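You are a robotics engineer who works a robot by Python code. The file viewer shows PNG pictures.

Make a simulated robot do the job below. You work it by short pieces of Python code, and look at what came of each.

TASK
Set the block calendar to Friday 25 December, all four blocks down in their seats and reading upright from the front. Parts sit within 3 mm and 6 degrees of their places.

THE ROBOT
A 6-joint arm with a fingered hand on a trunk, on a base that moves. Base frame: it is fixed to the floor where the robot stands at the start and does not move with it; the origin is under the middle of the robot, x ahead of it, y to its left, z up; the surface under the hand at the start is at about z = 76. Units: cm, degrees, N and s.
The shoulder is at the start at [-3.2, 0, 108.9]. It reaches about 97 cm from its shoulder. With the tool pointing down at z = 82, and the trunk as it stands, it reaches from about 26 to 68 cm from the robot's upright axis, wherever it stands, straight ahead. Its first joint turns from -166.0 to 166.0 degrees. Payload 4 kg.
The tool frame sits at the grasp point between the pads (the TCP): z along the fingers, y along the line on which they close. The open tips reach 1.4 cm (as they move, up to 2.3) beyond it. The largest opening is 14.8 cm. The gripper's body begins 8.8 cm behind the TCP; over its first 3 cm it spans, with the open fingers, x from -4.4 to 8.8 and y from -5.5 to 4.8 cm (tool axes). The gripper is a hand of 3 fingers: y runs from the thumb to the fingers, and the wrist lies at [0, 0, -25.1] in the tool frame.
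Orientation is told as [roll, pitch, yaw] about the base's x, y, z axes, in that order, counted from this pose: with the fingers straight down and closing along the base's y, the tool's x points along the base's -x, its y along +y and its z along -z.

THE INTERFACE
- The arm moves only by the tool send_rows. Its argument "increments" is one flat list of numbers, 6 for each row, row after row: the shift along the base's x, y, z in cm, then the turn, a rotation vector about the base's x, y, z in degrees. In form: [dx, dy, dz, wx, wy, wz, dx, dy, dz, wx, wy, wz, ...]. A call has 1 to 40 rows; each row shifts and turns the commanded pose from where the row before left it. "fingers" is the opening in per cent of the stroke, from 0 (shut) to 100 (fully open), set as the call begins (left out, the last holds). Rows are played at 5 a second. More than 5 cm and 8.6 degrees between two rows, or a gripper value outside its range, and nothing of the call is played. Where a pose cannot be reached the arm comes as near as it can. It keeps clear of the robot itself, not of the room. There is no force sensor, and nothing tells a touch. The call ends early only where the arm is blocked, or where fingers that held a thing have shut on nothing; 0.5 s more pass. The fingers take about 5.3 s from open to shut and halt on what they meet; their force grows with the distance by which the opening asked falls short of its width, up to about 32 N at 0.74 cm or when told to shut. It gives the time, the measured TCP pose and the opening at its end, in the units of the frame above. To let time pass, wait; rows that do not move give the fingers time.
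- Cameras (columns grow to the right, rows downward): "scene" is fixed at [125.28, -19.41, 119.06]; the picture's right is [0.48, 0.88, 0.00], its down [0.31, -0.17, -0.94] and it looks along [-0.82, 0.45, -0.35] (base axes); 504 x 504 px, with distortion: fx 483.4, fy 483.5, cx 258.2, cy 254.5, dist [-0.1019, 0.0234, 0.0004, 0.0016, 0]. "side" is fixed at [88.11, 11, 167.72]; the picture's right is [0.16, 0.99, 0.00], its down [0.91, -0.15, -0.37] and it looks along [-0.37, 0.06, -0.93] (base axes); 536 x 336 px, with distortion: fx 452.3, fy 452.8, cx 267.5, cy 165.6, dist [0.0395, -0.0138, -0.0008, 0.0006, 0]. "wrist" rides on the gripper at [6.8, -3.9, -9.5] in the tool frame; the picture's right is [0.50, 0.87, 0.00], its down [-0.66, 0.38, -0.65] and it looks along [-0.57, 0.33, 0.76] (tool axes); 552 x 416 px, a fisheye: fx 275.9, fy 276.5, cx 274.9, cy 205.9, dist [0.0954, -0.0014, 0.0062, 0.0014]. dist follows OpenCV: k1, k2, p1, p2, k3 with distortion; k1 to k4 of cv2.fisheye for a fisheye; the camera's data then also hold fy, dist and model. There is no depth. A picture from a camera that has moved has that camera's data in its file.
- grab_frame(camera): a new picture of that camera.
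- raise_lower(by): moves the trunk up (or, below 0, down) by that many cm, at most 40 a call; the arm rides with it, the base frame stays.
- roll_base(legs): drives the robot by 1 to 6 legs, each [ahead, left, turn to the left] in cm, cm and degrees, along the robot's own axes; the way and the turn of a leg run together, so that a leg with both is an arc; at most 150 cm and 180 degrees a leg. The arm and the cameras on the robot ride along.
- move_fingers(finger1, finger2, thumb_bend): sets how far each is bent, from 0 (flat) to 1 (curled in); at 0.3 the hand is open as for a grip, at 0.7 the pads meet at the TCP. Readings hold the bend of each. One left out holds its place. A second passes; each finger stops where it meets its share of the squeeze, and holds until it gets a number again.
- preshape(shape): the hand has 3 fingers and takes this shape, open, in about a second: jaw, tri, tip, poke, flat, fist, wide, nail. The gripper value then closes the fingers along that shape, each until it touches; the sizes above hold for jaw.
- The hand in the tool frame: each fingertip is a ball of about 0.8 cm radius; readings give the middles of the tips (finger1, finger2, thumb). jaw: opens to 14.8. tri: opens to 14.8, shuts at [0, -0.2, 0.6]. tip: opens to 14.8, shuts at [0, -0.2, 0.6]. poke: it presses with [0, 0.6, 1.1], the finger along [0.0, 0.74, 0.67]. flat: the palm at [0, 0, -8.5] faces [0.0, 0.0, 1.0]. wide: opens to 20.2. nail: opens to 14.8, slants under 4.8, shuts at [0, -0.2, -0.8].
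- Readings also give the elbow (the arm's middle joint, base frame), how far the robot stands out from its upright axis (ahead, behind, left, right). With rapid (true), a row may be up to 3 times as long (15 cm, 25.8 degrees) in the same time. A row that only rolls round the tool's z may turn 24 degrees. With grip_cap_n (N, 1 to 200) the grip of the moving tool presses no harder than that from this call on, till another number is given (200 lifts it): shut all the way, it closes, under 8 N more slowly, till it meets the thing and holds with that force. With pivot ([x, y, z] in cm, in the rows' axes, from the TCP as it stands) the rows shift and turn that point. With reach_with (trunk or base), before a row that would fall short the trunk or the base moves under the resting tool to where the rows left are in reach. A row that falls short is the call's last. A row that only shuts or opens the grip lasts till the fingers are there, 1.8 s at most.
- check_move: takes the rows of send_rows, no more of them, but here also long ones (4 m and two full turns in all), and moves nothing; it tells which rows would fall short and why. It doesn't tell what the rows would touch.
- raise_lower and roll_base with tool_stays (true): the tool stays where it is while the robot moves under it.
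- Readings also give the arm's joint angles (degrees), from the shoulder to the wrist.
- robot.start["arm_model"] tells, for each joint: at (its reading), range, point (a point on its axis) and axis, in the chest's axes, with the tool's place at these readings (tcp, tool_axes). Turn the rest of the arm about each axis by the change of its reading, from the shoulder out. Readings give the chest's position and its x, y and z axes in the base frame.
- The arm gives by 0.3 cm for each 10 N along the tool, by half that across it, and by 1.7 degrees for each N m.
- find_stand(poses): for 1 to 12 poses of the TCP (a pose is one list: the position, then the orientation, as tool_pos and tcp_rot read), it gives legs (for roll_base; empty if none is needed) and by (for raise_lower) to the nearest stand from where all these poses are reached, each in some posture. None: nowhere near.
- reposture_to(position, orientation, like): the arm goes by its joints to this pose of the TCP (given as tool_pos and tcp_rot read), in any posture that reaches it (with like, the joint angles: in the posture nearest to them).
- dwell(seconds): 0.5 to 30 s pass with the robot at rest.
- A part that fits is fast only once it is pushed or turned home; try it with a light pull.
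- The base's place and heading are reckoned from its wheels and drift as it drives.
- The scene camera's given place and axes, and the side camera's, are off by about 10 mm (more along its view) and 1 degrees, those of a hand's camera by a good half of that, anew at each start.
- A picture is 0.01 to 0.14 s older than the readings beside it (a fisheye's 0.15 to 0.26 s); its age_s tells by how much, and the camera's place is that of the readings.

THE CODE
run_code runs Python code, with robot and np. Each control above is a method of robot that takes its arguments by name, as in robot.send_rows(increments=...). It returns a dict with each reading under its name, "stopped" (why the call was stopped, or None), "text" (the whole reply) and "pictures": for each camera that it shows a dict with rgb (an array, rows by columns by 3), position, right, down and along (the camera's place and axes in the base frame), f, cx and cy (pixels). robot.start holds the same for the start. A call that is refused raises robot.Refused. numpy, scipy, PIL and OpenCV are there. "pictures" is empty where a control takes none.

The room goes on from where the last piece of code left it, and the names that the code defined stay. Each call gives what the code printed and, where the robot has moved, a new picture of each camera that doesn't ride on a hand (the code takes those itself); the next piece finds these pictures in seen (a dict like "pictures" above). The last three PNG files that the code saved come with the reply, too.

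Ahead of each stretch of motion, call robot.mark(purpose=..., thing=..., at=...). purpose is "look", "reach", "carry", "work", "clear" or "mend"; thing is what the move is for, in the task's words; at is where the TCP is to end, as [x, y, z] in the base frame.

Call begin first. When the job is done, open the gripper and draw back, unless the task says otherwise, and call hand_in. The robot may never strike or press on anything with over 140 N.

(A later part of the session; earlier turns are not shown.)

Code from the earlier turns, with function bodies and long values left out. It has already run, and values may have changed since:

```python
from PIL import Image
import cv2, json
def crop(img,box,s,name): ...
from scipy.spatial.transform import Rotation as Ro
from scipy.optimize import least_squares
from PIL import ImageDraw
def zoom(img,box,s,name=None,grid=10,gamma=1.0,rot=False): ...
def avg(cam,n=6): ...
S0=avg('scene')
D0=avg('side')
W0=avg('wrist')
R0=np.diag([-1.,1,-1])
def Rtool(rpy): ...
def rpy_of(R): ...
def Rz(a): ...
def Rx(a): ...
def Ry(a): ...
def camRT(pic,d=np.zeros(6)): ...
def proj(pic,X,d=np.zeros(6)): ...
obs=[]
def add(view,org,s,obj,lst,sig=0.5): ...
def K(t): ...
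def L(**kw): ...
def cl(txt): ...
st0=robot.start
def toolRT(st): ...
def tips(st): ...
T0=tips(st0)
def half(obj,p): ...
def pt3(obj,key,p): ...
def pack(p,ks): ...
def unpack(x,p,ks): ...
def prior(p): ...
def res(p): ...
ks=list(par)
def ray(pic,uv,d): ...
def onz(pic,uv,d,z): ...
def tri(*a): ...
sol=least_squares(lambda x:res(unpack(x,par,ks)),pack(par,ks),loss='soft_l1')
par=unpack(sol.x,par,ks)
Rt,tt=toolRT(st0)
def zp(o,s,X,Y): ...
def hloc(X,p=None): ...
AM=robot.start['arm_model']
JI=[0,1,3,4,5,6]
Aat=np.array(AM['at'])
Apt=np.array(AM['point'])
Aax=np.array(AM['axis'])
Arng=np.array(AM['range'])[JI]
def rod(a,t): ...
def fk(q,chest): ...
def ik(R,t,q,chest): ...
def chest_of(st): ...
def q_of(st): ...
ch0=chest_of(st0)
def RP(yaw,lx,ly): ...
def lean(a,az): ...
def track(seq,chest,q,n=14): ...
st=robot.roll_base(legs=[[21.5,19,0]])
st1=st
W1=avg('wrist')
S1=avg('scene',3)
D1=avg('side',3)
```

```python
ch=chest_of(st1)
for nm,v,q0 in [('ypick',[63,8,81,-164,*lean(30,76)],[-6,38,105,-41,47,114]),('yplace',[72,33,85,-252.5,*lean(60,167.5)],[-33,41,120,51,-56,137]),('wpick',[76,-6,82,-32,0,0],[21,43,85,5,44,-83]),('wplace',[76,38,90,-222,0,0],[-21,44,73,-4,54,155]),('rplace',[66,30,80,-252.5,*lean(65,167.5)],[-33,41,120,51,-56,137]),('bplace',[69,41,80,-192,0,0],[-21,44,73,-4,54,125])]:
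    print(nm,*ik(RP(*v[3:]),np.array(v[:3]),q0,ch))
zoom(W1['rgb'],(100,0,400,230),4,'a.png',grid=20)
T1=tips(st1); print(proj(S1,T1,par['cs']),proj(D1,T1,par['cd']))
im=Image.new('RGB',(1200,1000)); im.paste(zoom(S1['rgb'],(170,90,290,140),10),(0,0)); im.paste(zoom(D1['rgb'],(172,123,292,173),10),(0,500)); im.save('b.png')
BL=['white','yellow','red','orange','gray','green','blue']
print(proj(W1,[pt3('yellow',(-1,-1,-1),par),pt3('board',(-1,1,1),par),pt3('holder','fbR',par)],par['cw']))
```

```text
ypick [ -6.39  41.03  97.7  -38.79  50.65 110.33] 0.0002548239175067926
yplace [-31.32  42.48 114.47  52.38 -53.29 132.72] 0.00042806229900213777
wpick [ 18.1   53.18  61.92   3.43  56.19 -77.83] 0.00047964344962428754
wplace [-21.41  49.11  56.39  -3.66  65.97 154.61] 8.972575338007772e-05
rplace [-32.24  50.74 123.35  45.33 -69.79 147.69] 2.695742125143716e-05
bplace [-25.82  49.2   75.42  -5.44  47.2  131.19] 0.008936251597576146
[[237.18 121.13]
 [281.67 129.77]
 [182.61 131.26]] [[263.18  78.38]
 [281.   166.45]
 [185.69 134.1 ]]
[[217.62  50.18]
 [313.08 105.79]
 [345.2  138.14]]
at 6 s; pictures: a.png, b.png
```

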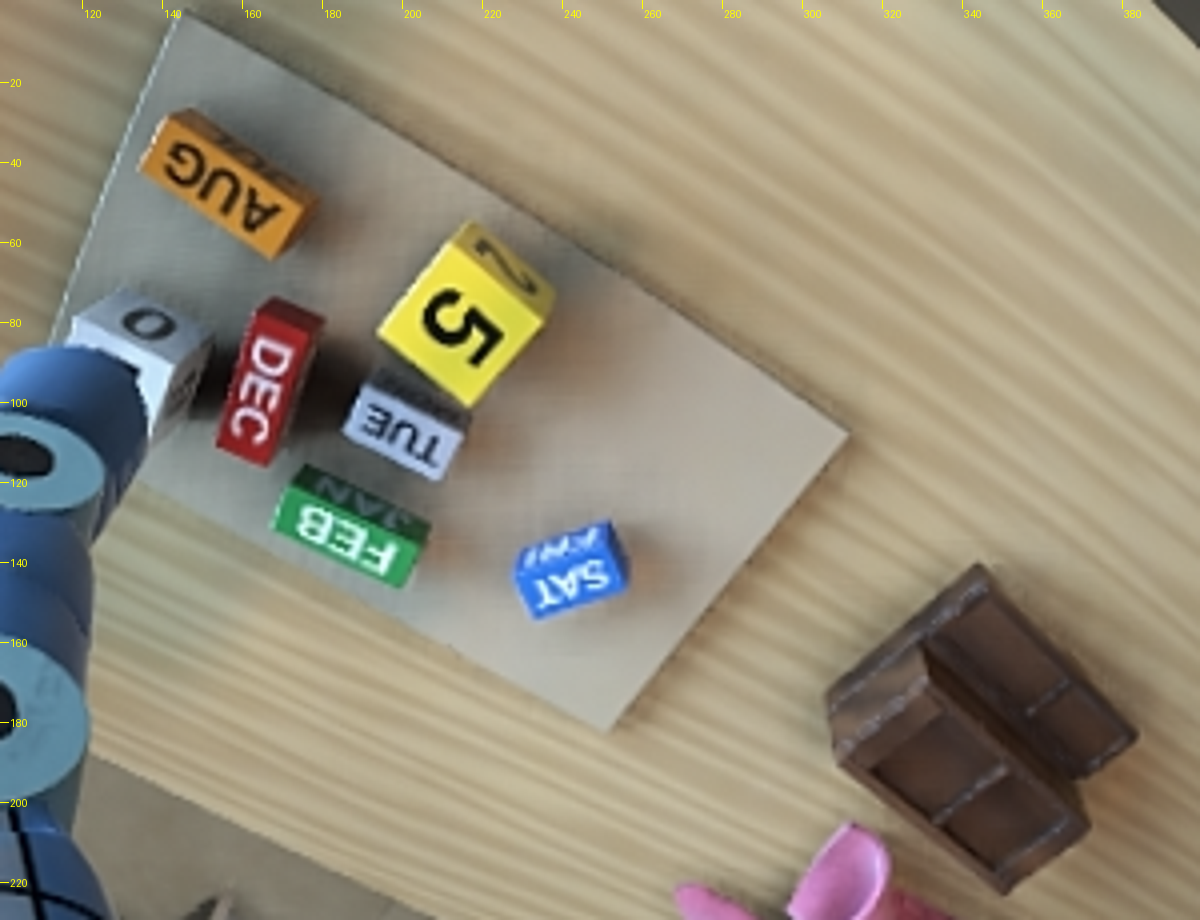

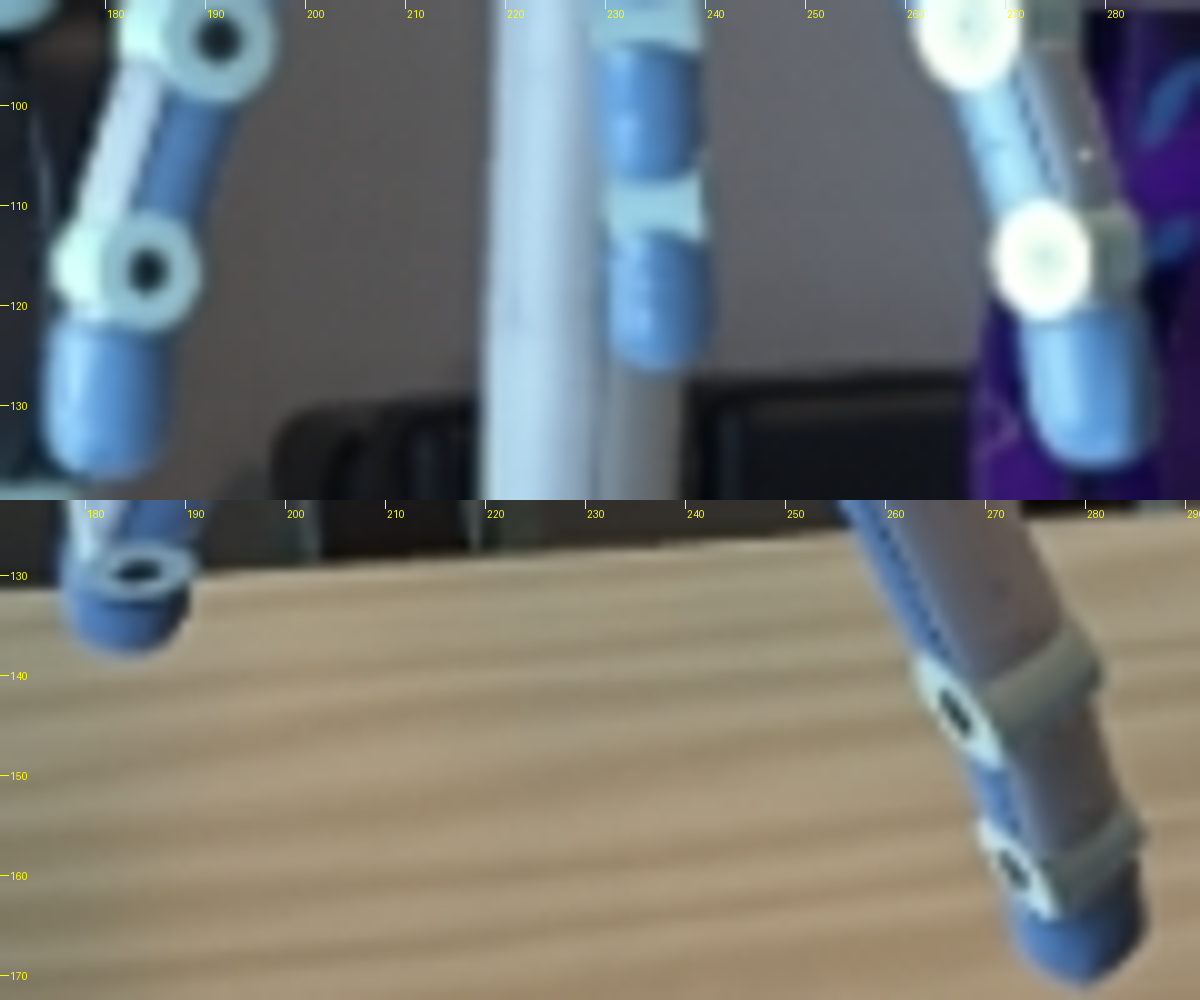

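```python
from scipy.ndimage import map_coordinates, gaussian_filter
# nominal wrist camera in the tool frame
Rc_n,tc_n=camRT(W1); RCT=toolRT(st1)[0].T@Rc_n
a_=np.array([-np.cos(np.pi/6),0.5,0]); th_=np.arccos(RCT[2,2]); print(np.degrees(th_),RCT)
al=a_*np.sin(th_)+np.array([0,0,np.cos(th_)]); rg=np.array([.5,np.cos(np.pi/6),0]); RCT=np.stack([rg,np.cross(al,rg),al],1); TCT=np.array([6.79,-3.92,-9.5])
def tool_from_cam(pic):
    R,t=camRT(pic); Rt=R@RCT.T; return Rt,t-Rt@TCT
FD=np.array([[np.cos(np.pi/6),.5,0],[-np.cos(np.pi/6),.5,0],[0,-1,0]])
def finger_pts(tip,i):
    r=tip@FD[i]; b=np.array([3.7,-8.9]); e=np.array([r,tip[2]])-b; Ln=np.linalg.norm(e); u=e/Ln; n=np.array([u[1],-u[0]])
    sag=np.sqrt(max(10.56**2-Ln**2,0.1))*0.45
    pts=[b,b+e*0.47+n*sag,b+e*0.8+n*sag*0.62,b+e]
    return np.array([FD[i]*a+[0,0,z] for a,z in pts])
def hand_spheres(ft,n=6):
    o=[]
    for i in range(3):
        f=finger_pts(np.array(ft[i]),i)
        for a,b in zip(f[:-1],f[1:]): o+=[a+(b-a)*s for s in np.linspace(0,1,n)]
    return np.array(o)
V={}; E={}; PO=[]
def newview(name,pic,ck,st,objs,cmd=None):
    v=dict(pic=dict(pic),ck=ck,st=st,objs=list(objs)); R,t=toolRT(st)
    if ck=='cw':
        R2,t2=tool_from_cam(pic); R=Ro.from_matrix([R,R2]).mean().as_matrix(); t=(t+t2)/2
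        par['d'+name]=np.zeros(6); v['dv']='d'+name
        v['pic'].update(position=TCT,right=RCT[:,0],down=RCT[:,1],along=RCT[:,2])
    elif 'W'+name[1:] in V:
        R,t=V['W'+name[1:]]['tool']; v['dv']='dW'+name[1:]
    v['tool']=(R,t); V[name]=v
def vtool(v,p):
    R,t=v['tool']
    if 'dv' in v: d=p[v['dv']]; return Ro.from_rotvec(np.radians(d[3:])).as_matrix()@R,t+d[:3]
    return R,t
def vproj(v,X,p):
    X=np.atleast_2d(X)
    if v['ck']=='cw': R,t=vtool(v,p); X=(X-t)@R
    return proj(v['pic'],X,p[v['ck']])
def vray(v,uv,p):
    o,d=ray(v['pic'],uv,p[v['ck']])
    if v['ck']=='cw': R,t=vtool(v,p); return R@o+t,d@R.T
    return o,d
def vonz(name,uv,z):
    t,d=vray(V[name],uv,par); return t+d*((z-t[2])/d[:,2])[:,None]
def box(obj,p,v=None):
    if obj in('hA','hB','hC'):
        Wd,D,xs,h1,h2,h3=p['hd']; x0,h={'hA':(0,h1),'hB':(xs,h2),'hC':(D-0.5,h3)}[obj]; q=p['holder']; R=Rz(q[2])
        return R,R@np.array([(x0+D)/2,0,h/2])+[q[0],q[1],p['zt'][0]],np.array([D-x0,Wd,h])/2
    q=p[obj]
    if obj=='board': return Rz(q[2]),np.array([q[0],q[1],(p['zb'][0]+p['zt'][0])/2]),np.array([q[3],q[4],p['zb'][0]-p['zt'][0]])/2
    h=half(obj.split('_')[0],p)
    if '_h' in obj:
        R,t=vtool(v,p); return R@Ro.from_rotvec(np.radians(q[3:])).as_matrix(),R@q[:3]+t,h
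    if '_f' in obj: return Ro.from_rotvec(np.radians(q[3:])).as_matrix(),q[:3],h
    return Rz(q[2]),np.array([q[0],q[1],p['zb'][0]+h[2]]),h
def occluded(v,X,p,skip):
    o=vray(v,[(200,200)],p)[0]; d=X-o; L=np.linalg.norm(d,axis=1); d=d/L[:,None]; m=np.zeros(len(X),bool)
    for ob in v['objs']:
        if ob==skip or ob=='board': continue
        R,t,h=box(ob,p,v); same=(ob[0]=='h' and skip[0]=='h'); h=h+(-0.03 if same else 0.25); ol=(o-t)@R; dl=d@R+1e-9
        t1=(-h-ol)/dl; t2=(h-ol)/dl; tn=np.minimum(t1,t2).max(1); tf=np.maximum(t1,t2).min(1)
        m|=(tn<tf)&(tn<L)&(tf>0)
        if same: m|=(np.abs((X-t)@R)<h+0.08).all(1)&(ob>skip)
    R,t=vtool(v,p); S=hand_spheres(v['st']['fingertips'])@R.T+t; rad=np.full(len(S),1.15)
    if v['ck']!='cw': S=np.r_[S,np.array([[0,0,-11],[0,0,-16],[0,0,-22],[0,0,-27],[6.8,-3.9,-10.5]])@R.T+t]; rad=np.r_[rad+.3,6,5,6,7,2.5]
    s=(S-o)@d.T; dist2=((S-o)**2).sum(1)[:,None]-s**2
    m|=((dist2<rad[:,None]**2)&(s<L+0.5)&(s>0)).any(0)
    return m
def edges_of(v,ob,p,sil=True,step=4):
    R,t,h=box(ob,p,v); o=(vray(v,[(200,200)],p)[0]-t)@R; A=[];M=[];Ax=[]
    for k in range(3):
        i,j=(k+1)%3,(k+2)%3
        for si in(-1,1):
            for sj in(-1,1):
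                nv=int(o[i]*si>h[i])+int(o[j]*sj>h[j])
                if nv==0 or (sil and nv==2): continue
                a=np.zeros(3);a[i]=si;a[j]=sj; e=np.eye(3)[k]; m=np.cross(e,a*h-o); m/=np.linalg.norm(m); m*=np.sign(m@a)
                if nv==2: m=a/2**.5
                uv=vproj(v,np.array([(a-e)*h,(a+e)*h])@R.T+t,p); n=int(np.clip(np.linalg.norm(uv[1]-uv[0])/step,2,14 if sil else 400)); lim=1-0.35/h[k] if sil else 1
                if lim<0.2: continue
                for s in np.linspace(-lim,lim,n): A.append(a+e*s);M.append(m);Ax.append(e)
    return np.array(A),np.array(M),np.array(Ax)
def ept(v,ob,A,M,p):
    R,t,h=box(ob,p,v); rho=p['rho'][1 if ob[0]=='h' or ob=='board' else 0]; return (A*(h-rho)+rho*M)@R.T+t
def measure(name,rng=3,objs=None,thr=6):
    v=V[name]; img=gaussian_filter(v['pic']['rgb'].astype(float),(0.6,0.6,0)); H,Wd=img.shape[:2]
    for ob in objs or v['objs']:
        E.pop((name,ob),None)
        A,M,Ax=edges_of(v,ob,par); X=ept(v,ob,A,M,par); R=box(ob,par,v)[0]; uv=vproj(v,X,par); tg=vproj(v,X+0.05*Ax@R.T,par)-uv; tg/=np.linalg.norm(tg,axis=1)[:,None]; n=tg[:,::-1]*[1,-1]
        n*=np.sign(((vproj(v,X+0.05*M@R.T,par)-uv)*n).sum(1))[:,None]
        ok=~occluded(v,X,par,ob)&(uv[:,0]>6)&(uv[:,0]<Wd-6)&(uv[:,1]>6)&(uv[:,1]<(345 if v['ck']=='cw' else H-6))
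        s=np.arange(-rng-.5,rng+.51,.125); out=np.zeros_like(uv)
        for i in np.where(ok)[0]:
            pts=uv[i]+s[:,None,None]*n[i]+np.array([-1.5,-.5,.5,1.5])[None,:,None]*tg[i]
            pr=np.stack([map_coordinates(img[...,c],[pts[...,1],pts[...,0]],order=1,mode='nearest').mean(1) for c in range(3)],1)
            dg=pr[8:]-pr[:-8]; lum=dg.mean(1,keepdims=True); g=np.sqrt(lum[:,0]**2+2*((dg-lum)**2).sum(1)); k=g.argmax()
            if g[k]<thr or k<2 or k>len(g)-3: ok[i]=False; continue
            w=np.clip(g-0.7*g[k],0,None)*(abs(np.arange(len(g))-k)<12); out[i]=uv[i]+n[i]*(w@s[4:-4])/w.sum()
        if ok.any(): E[(name,ob)]=(A[ok],M[ok],out[ok],n[ok])
def eres(key,p):
    A,M,uv,n=E[key]; v=V[key[0]]; return ((vproj(v,ept(v,key[1],A,M,p),p)-uv)*n).sum(1)
PRI={}
def allres(p,names,ks):
    r=[prior(p),(p['rho']-0.1)/0.04]
    for k in ks:
        if k[:2]=='dW': r.append(p[k]/([1,1,.08,.1,.1,1] if k=='dW0' else [.06,.06,.06,.1,.1,.1]))
        if k in PRI: r.append((p[k]-PRI[k][0])/PRI[k][1])
    for key in E:
        if key[0] in names: r.append(eres(key,p)/(1.6 if key[1]=='board' else 0.7))
    for nm,f,uv,sg in PO:
        if nm in names: r.append(((vproj(V[nm],f(p,V[nm]),p)-uv)/sg).ravel())
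    return np.concatenate(r)
def solve(ks=None,names=None):
    global par
    ks=ks or list(par); names=names or list(V)
    sol=least_squares(lambda x:allres(unpack(x,par,ks),names,ks),pack(par,ks),loss='cauchy',f_scale=1.5,max_nfev=15); par=unpack(sol.x,par,ks); return sol
def tipobs(name,idx,uv,sg):
    def f(p,v): R,t=vtool(v,p); return np.array(v['st']['fingertips'])[idx]@R.T+t
    PO.append((name,f,np.array(uv,float),sg))
def overlay(name,bx,s,fn=None,gamma=1,extra=None,objs=None,dots=False):
    v=V[name]; im=zoom(v['pic']['rgb'],bx,s,gamma=gamma,grid=20); d=ImageDraw.Draw(im)
    def P_(uv): return (uv-np.array(bx[:2])+.5)*s
    for ob in (v['objs'] if objs is None else objs):
        A,M,_=edges_of(v,ob,par,False,7/s); X=ept(v,ob,A,M,par); X=X[~occluded(v,X,par,ob)]
        if len(X):
            for x,y in P_(vproj(v,X,par)): d.rectangle([x-.5,y-.5,x+.5,y+.5],fill=(0,255,255))
        if dots and (name,ob) in E:
            for x,y in P_(E[(name,ob)][2]): d.ellipse([x-2,y-2,x+2,y+2],fill=(255,0,255))
    if extra is not None:
        for x,y in P_(vproj(v,extra,par)): d.rectangle([x-.5,y-.5,x+.5,y+.5],fill=(0,255,0))
    if fn: im.save(fn)
    return im
par['rho']=np.array([.1,.1]); ALL=BL+['board','hA','hB','hC']
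newview('W0',W0,'cw',st0,ALL); newview('W1',W1,'cw',st1,ALL); newview('S1',S1,'cs',st1,ALL); newview('D1',D1,'cd',st1,ALL)
newview('S0',S0,'cs',st0,[]); newview('D0',D0,'cd',st0,[])
tipobs('W1',[0,1,2],[(445.7,106),(279.5,279.8),(115.3,106)],1.0)
tipobs('S1',[0,1,2],[zp((170,90),10,*a) for a in[(657,324),(1092,402),(106,418)]],.5)
tipobs('D1',[1,2],[zp((172,123),10,*a) for a in[(1079,421),(126,96)]],.5)
tipobs('S0',[0,1,2],[zp((40,0),7,*a) for a in[(616,842),(772,882),(170,905)]],.7)
tipobs('D0',[0,1,2],[zp((40,0),8,*a) for a in[(932,25),(1012,632),(317,403)]],.7)
n0=len(PO)
for nm,nn in[('S0','S1'),('D0','D1'),('W0','W0')]:
    oo=[o for o in obs if o[0]==nm and o[1]!='pt']; PO.append((nn,(lambda p,v,oo=oo:np.array([pt3(o[1],o[2],p) for o in oo])),np.array([o[3] for o in oo]),1.))
oo=[('yellow',K('---'),(471,220)),('yellow',K('+++'),(471,408)),('yellow',K('+-+'),(376,331)),('board',K('-++'),(850,433)),('board',K('+++'),(608,733)),('holder','fbR',(980,561)),('holder','btL',(1006,896)),('orange',K('+-+'),(137,166)),('green',K('+++'),(402,590))]
PO.append(('W1',(lambda p,v,oo=oo:np.array([pt3(o[0],o[1],p) for o in oo])),np.array([zp((100,0),4,*o[2]) for o in oo]),2.))
import time; t_=time.time(); solve(); del PO[n0:]
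for it in range(2):
    for nm in V: measure(nm,2)
    sol=solve()
print(time.time()-t_)
for k in par: print(k,par[k])
for nm in['W0','W1','S1','D1']: print(nm,{k[1]:(round(eres(k,par).mean(),2),round(eres(k,par).std(),2)) for k in E if k[0]==nm})
overlay('W1',(100,0,400,230),4,'a.png',dots=True); overlay('S1',(110,270,460,450),4,'b.png',dots=True)
```

```text
40.87772997789979 [[ 0.5  -0.65 -0.57]
 [ 0.87  0.38  0.33]
 [ 0.   -0.65  0.76]]
4.447700023651123
cs [-0.05  0.64 -0.65 -0.92 -0.12  0.52]
cd [-0.51  0.09  0.15 -0.44  0.49  0.24]
cw [-0.28  0.56 -0.46  0.02  0.06  0.26]
zt [76.29]
zb [77.16]
dims [4.33 2.3  6.03 4.31]
white [73.85 -5.44 -2.85]
yellow [ 65.71   6.06 -13.95]
red [72.28 -0.16  2.16]
orange [ 65.47  -4.18 -10.69]
gray [71.35  5.68 -2.78]
green [76.75  5.19 -2.06]
blue [ 74.18  14.43 -39.89]
board [71.45  5.63 -5.34 18.53 30.64]
holder [ 67.01  36.48 -11.83]
hd [12.55  9.7   4.18  2.18  5.45  5.95]
rho [0.07 0.1 ]
dW0 [ 0.62  0.25 -0.05 -0.04  0.02  0.22]
dW1 [-0.    0.    0.03  0.04 -0.03  0.01]
W0 {'white': (np.float64(-0.02), np.float64(0.36)), 'yellow': (np.float64(-0.06), np.float64(0.19)), 'red': (np.float64(0.27), np.float64(0.6)), 'orange': (np.float64(0.12), np.float64(0.43)), 'gray': (np.float64(-0.09), np.float64(0.37)), 'green': (np.float64(-0.06), np.float64(0.26)), 'blue': (np.float64(-0.19), np.float64(0.31)), 'board': (np.float64(0.18), np.float64(0.64)), 'hA': (np.float64(-0.1), np.float64(0.27)), 'hB': (np.float64(-0.1), np.float64(0.2)), 'hC': (np.float64(-0.13), np.float64(0.76))}
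W1 {'white': (np.float64(0.07), np.float64(0.72)), 'yellow': (np.float64(0.09), np.float64(0.42)), 'red': (np.float64(0.01), np.float64(0.43)), 'orange': (np.float64(-0.06), np.float64(0.26)), 'gray': (np.float64(-0.12), np.float64(0.29)), 'green': (np.float64(0.13), np.float64(0.68)), 'blue': (np.float64(-0.21), np.float64(0.24)), 'board': (np.float64(0.02), np.float64(0.16)), 'hA': (np.float64(0.32), np.float64(0.56)), 'hB': (np.float64(-0.23), np.float64(0.18)), 'hC': (np.float64(0.11), np.float64(0.27))}
S1 {'white': (np.float64(-0.07), np.float64(0.14)), 'yellow': (np.float64(0.07), np.float64(0.21)), 'red': (np.float64(-0.03), np.float64(0.33)), 'orange': (np.float64(0.16), np.float64(0.57)), 'gray': (np.float64(-0.22), np.float64(0.16)), 'green': (np.float64(0.04), np.float64(0.55)), 'blue': (np.float64(0.18), np.float64(0.56)), 'board': (np.float64(-0.05), np.float64(0.33)), 'hA': (np.float64(-0.17), np.float64(0.26)), 'hB': (np.float64(-0.16), np.float64(0.4)), 'hC': (np.float64(0.29), np.float64(0.49))}
D1 {'white': (np.float64(0.01), np.float64(0.38)), 'yellow': (np.float64(0.34), np.float64(0.54)), 'red': (np.float64(0.21), np.float64(0.27)), 'orange': (np.float64(0.7), np.float64(0.61)), 'gray': (np.float64(0.45), np.float64(0.54)), 'green': (np.float64(0.19), np.float64(0.3)), 'blue': (np.float64(0.03), np.float64(0.3)), 'board': (np.float64(-0.11), np.float64(0.35)), 'hA': (np.float64(0.0), np.float64(0.33)), 'hB': (np.float64(0.17), np.float64(0.85)), 'hC': (np.float64(-0.33), np.float64(0.39))}
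at 6 s; pictures: a.png, b.png
```

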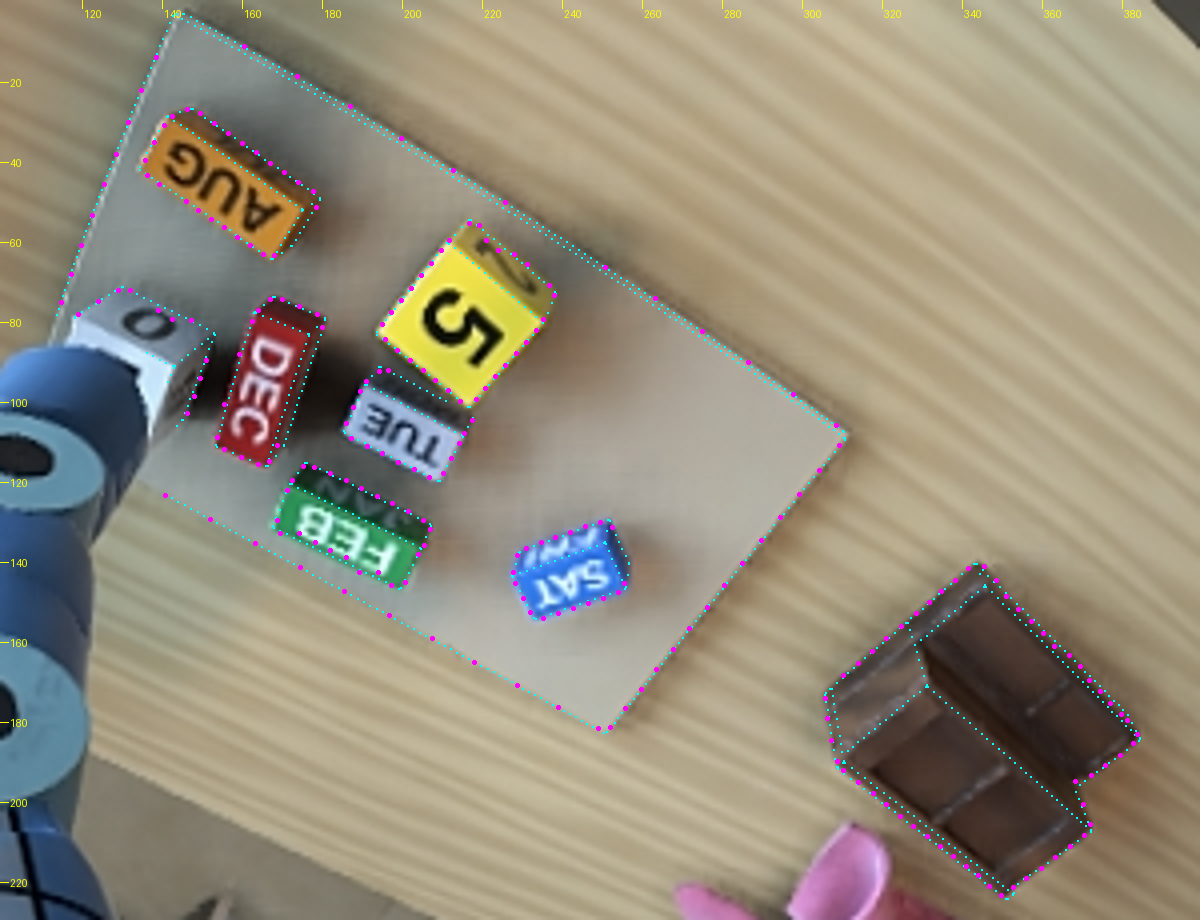

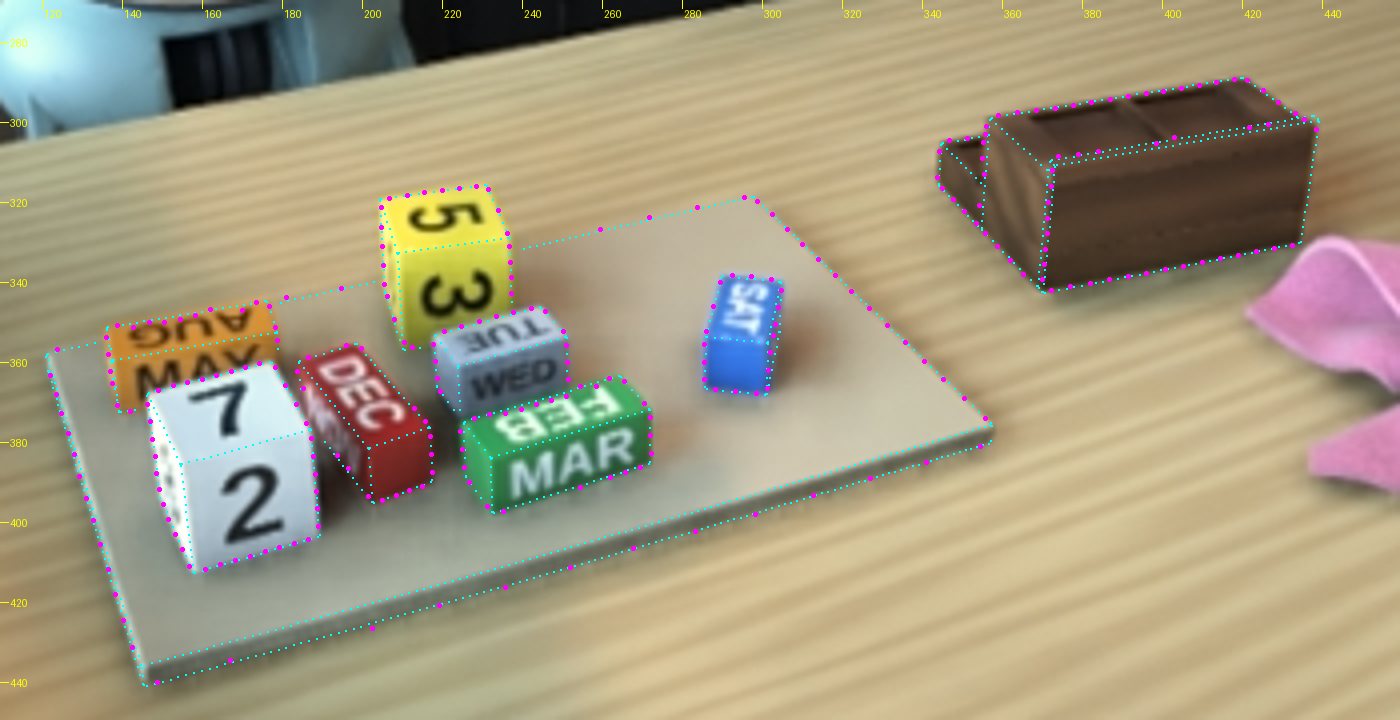

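```python
from scipy.interpolate import PchipInterpolator
from scipy.ndimage import gaussian_filter1d
CMD=list(vtool(V['W1'],par)); CMD[0]=RP(0,0,0); CUR=np.r_[CMD[1],0,0,0]
def retime(Rs,ts,vmax=4.0,wmax=8.0,ramp=3,slow_end=None,slow_start=None):
    Rs=Ro.from_matrix(Rs); dt=np.linalg.norm(np.diff(ts,axis=0),axis=1); da=np.degrees((Rs[1:]*Rs[:-1].inv()).magnitude())
    vm=np.full(len(dt),float(vmax)); cs=np.cumsum(dt)
    if slow_end: vm=np.minimum(vm,slow_end+0.4*(cs[-1]-cs))
    if slow_start: vm=np.minimum(vm,slow_start+0.5*cs)
    c=np.r_[0,np.cumsum(np.maximum(dt/vm,da/wmax)+1e-9)]
    n=1
    while True:
        k=np.arange(n); w=np.minimum(1,np.minimum(k+1,n-k)/ramp)
        if w.sum()>=c[-1]: break
        n+=1
    return np.interp(np.cumsum(w)/w.sum()*c[-1],c,np.arange(len(c)))
def dense(wps,blend=0.0):
    wps=np.array(wps,float); d=np.diff(wps,axis=0); L=np.r_[0,np.cumsum(np.maximum(np.linalg.norm(d[:,:3],axis=1),np.linalg.norm(d[:,3:],axis=1)/3)+1e-6)]
    s=np.linspace(0,L[-1],600); Pp=np.stack([np.interp(s,L,wps[:,i]) for i in range(6)],1)
    if blend>0:
        ext=np.r_[2*Pp[0]-Pp[:0:-1],Pp,2*Pp[-1]-Pp[-2::-1]]; Pp=gaussian_filter1d(ext,blend/(s[1]-s[0]),axis=0)[599:1199]
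    return Pp
def plan(wps,blend=1.0,**kw):
    Pp=dense([CUR]+list(wps),blend); idx=retime(np.array([RP(*v[3:]) for v in Pp]),Pp[:,:3],**kw)
    return np.stack([np.interp(idx,np.arange(len(Pp)),Pp[:,i]) for i in range(6)],1)
def rows_of(pl):
    R,t=CMD; out=[]
    for v in pl:
        R2=RP(*v[3:]); out.append(np.r_[v[:3]-t,np.degrees(Ro.from_matrix(R2@R.T).as_rotvec())]); R,t=R2,v[:3]
    return np.array(out)
LOG=[]; FLOG=[]
def show(s):
    FLOG.append((s['bend'],s['fingertips']))
    print({k:s[k] for k in['t','tool_pos','tcp_rot','finger_gap','bend','fingertips','joint angles','chest position','stopped']})
def go(pl,**kw):
    global CUR,CMD,st
    assert len(pl)<=40,len(pl)
    st=robot.send_rows(increments=[float(x) for x in rows_of(pl).ravel()],**kw)
    CUR=pl[-1].copy(); CMD=[RP(*CUR[3:]),CUR[:3].copy()]; show(st); R,t=toolRT(st)
    print('rows',len(pl),'err',t-CMD[1],np.degrees(Ro.from_matrix(R@CMD[0].T).as_rotvec()))
    if st['stopped']: print(st['text'])
    return st
def fing(*b):
    global st
    st=robot.move_fingers(**{k:float(x) for k,x in zip(['finger1','finger2','thumb_bend'],b) if x is not None}); show(st); print('r',(np.array(st['fingertips'])*FD).sum(1))
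def jtrack(pl,q=None):
    q=q_of(st) if q is None else q; o=[]
    for v in pl: q,e=ik(RP(*v[3:]),v[:3],q,chest_of(st)); o.append(np.r_[q,e])
    return np.array(o)
NV=[1]
def snap(objs,fixed=True):
    NV[0]+=1; n=str(NV[0]); newview('W'+n,avg('wrist',5),'cw',st,objs)
    if fixed: newview('S'+n,avg('scene',2),'cs',st,objs); newview('D'+n,avg('side',2),'cd',st,objs)
    return 'W'+n
Ry_,ty_,hy_=box('yellow',par); yw=par['yellow'][2]
ori=[yw-150,*lean(35,yw+90)]; pc=ty_+Ry_@[0,0.63,0.55]
tg=pc-RP(*ori)@(FD[0]*2.24+[0,0,1.2]); print(tg)
hov=np.r_[tg+[0,0,5.5]+Ry_@[0,1.5,0],ori]
pl=plan([hov]); print(len(pl)); print(jtrack(pl)[::4].round(0)); print(robot.check_move(increments=[float(x) for x in rows_of(pl).ravel()])['text'])
robot.mark(purpose='reach',thing='yellow number block (5)',at=[float(x) for x in tg])
go(pl,fingers=67)
w=snap(ALL); overlay(w,(0,0,552,416),2,'a.png')
```

```text
[63.85  7.88 80.86]
23
[[  3.   3.  99.  -0.  68. -90.   0.]
 [ -0.   8. 101.  -7.  64. -55.   0.]
 [ -3.  13. 101. -15.  61. -17.   0.]
 [ -6.  20. 101. -23.  59.  23.   0.]
 [ -8.  28.  99. -31.  59.  62.   0.]
 [ -9.  36.  95. -37.  60. 100.   0.]]
every row is in reach
fingertips at the last pose, as now bent (base frame): [[72.1, 6.9, 85.8], [58.8, 4.3, 89.9], [61.6, 15.6, 81.7]]
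{'t': 11.2, 'tool_pos': [64.22, 9.28, 86.31], 'tcp_rot': [31.3, -16.6, -168.9], 'finger_gap': 9.83, 'bend': [0.43, 0.43, 0.44], 'fingertips': [[5.04, 2.85, 0.55], [-4.99, 2.83, 0.63], [0.03, -5.7, 0.59]], 'joint angles': [-9.4, 38.5, 0.0, 93.5, -38.7, 61.1, 109.5], 'chest position': [10.62, 14.29, 109.38], 'stopped': None}
rows 23 err [ 0.   -0.06 -0.05] [-0.05 -0.08 -0.24]
at 11 s; pictures: scene, side, a.png
```

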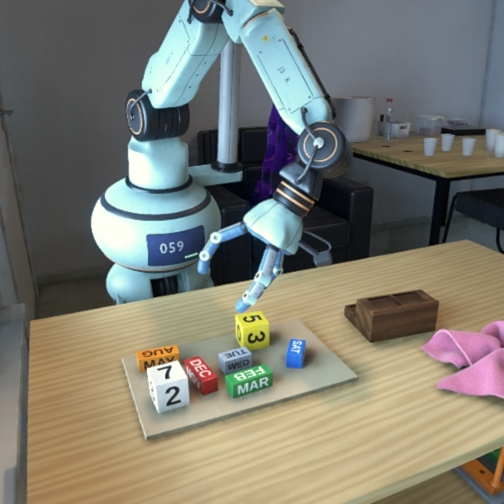

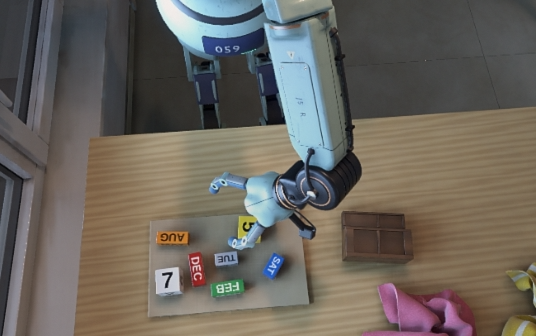

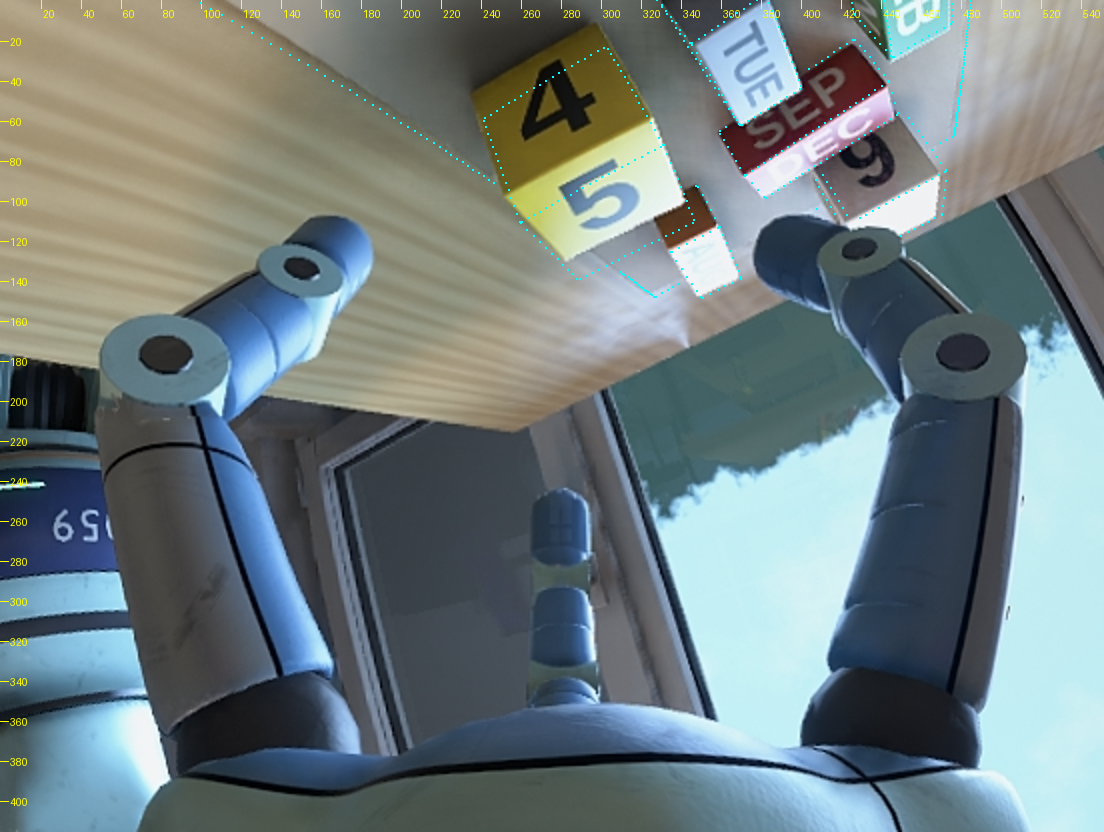

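```python
print(V['W2']['pic']['sd'],V['W2']['pic']['age_s'])
w=snap(ALL); print(V[w]['pic']['sd']); overlay(w,(0,0,552,416),2,'a.png')
im=Image.new('RGB',(1400,700))
im.paste(overlay('S2',(170,230,310,370),5),(0,0)); im.paste(overlay('S3',(170,230,310,370),5),(700,0)); im.save('b.png')
overlay('D3',(140,150,340,320),6,'c.png')
mn=min(np.linalg.norm(np.clip(np.abs((hand_spheres(f)@RP(*v[3:]).T+v[:3]-ty_)@Ry_)-hy_,0,None),axis=1).min() for v in pl for f in [st['fingertips'],st1['fingertips']]); print('least finger distance',mn-0.85)
```

```text
2.1123625256579532 0.256
8.548850026711175
least finger distance 3.7947942027688444
at 11 s; pictures: a.png, b.png, c.png
```

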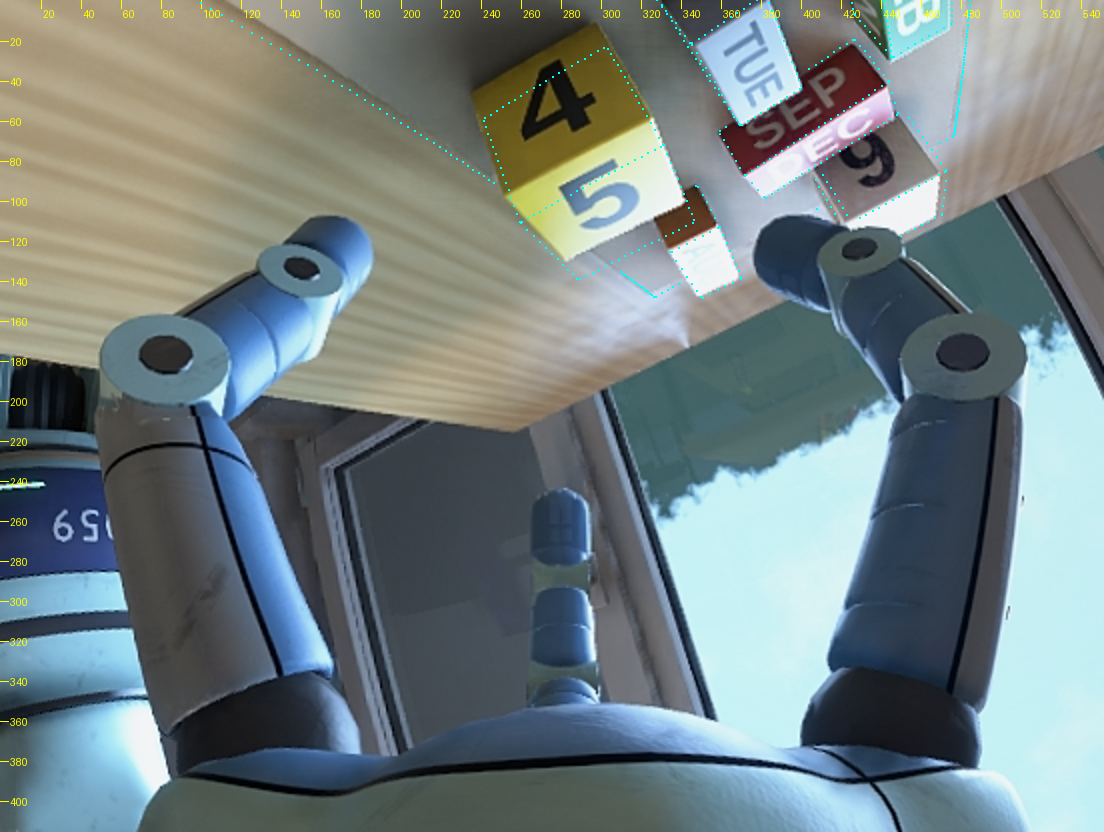

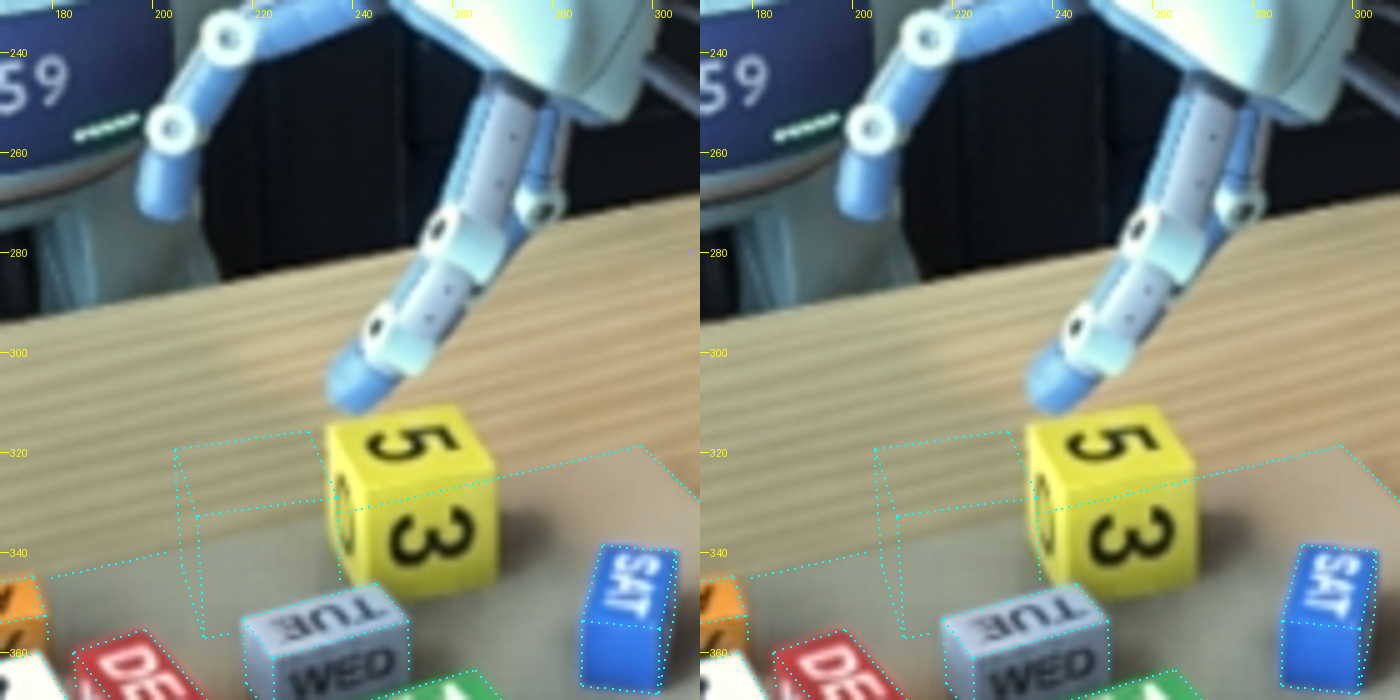

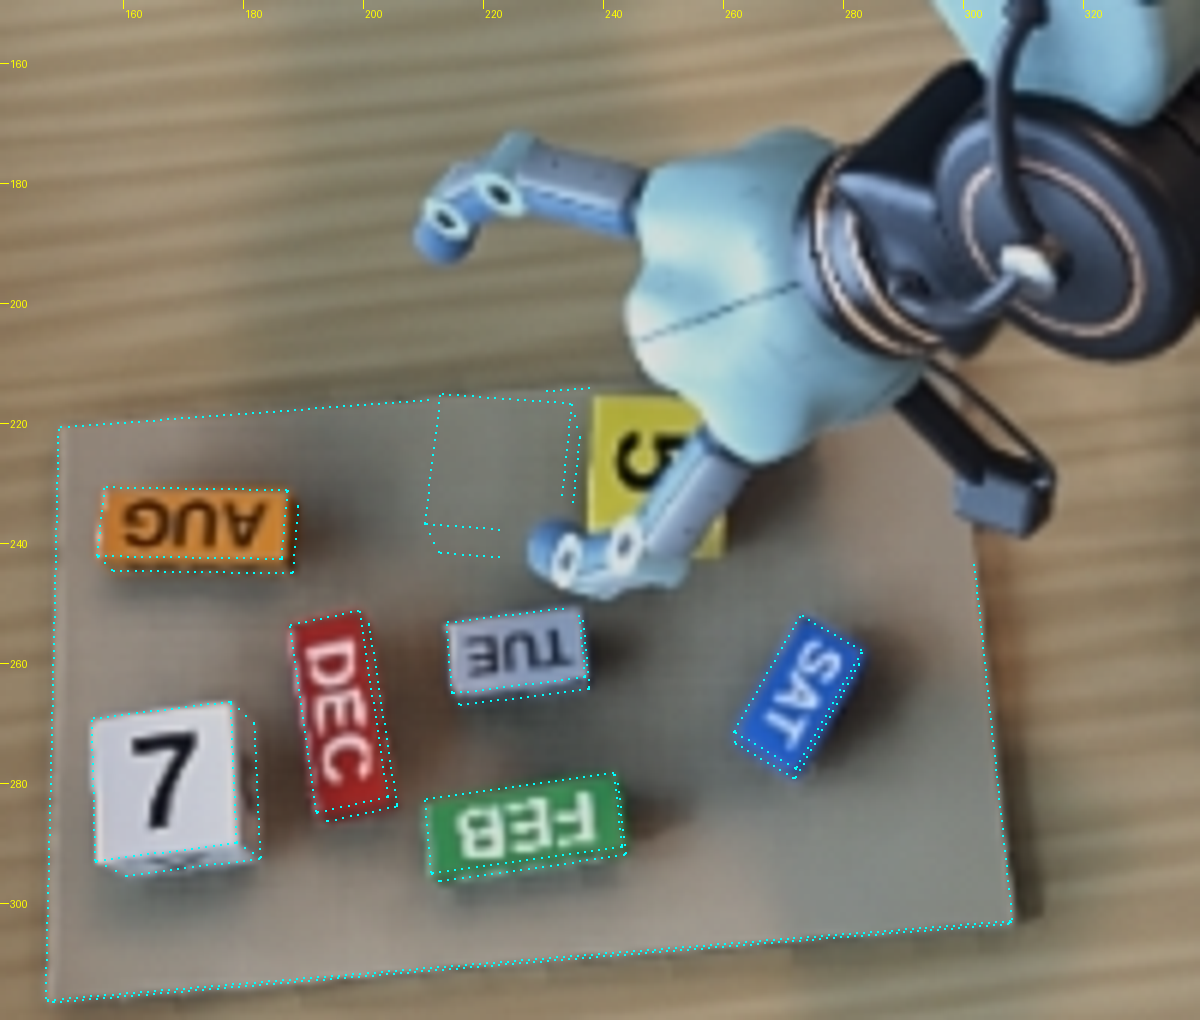

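```python
for n in '23':
    for c in 'WSD': V.pop(c+n)
    par.pop('dW'+n)
def bend_r(r): return 0.7-(r-0.8)/18.5
fing(None,bend_r(2.3),bend_r(2.3))
par['yellow_2']=np.array([66.4,10.8,-10.])
NOW=[o if o!='yellow' else 'yellow_2' for o in ALL]
def avg(cam,n=6):
    fr=[robot.grab_frame(camera=cam)['pictures'][cam] for i in range(n)]
    A=np.array([f['rgb'] for f in fr],float); med=np.median(A,0); dv=np.abs(A-med).mean((1,2,3)); keep=dv<=dv.min()*1.6+.3
    o=dict(fr[-1]); o['rgb']=A[keep].mean(0).round().astype(np.uint8); o['sd']=dv.round(1); return o
w=snap(NOW); print(w,V[w]['pic']['sd'])
for c in 'SD': measure(c+w[1:],4,['yellow_2'])
solve(['yellow_2'],['S'+w[1:],'D'+w[1:]]); print(par['yellow_2'])
overlay(w,(0,0,552,416),2,'a.png',extra=hand_spheres(st['fingertips'])@V[w]['tool'][0].T+V[w]['tool'][1])
overlay('S'+w[1:],(170,200,340,370),6,'b.png',extra=hand_spheres(st['fingertips'])@V[w]['tool'][0].T+V[w]['tool'][1])
```

```text
{'t': 12.1, 'tool_pos': [64.2, 9.26, 86.32], 'tcp_rot': [31.1, -16.6, -168.7], 'finger_gap': 5.81, 'bend': [0.43, 0.6, 0.61], 'fingertips': [[5.04, 2.85, 0.55], [-2.2, 1.29, 0.64], [0.01, -2.48, 0.52]], 'joint angles': [-9.4, 38.5, 0.0, 93.5, -38.8, 61.0, 109.4], 'chest position': [10.61, 14.29, 109.38], 'stopped': None}
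r [5.79 2.55 2.48]
W4 [ 0.2  1.2 11.   0.9  9.9]
[ 66.5   11.08 -11.2 ]
at 12 s; pictures: scene, side, a.png, b.png
```

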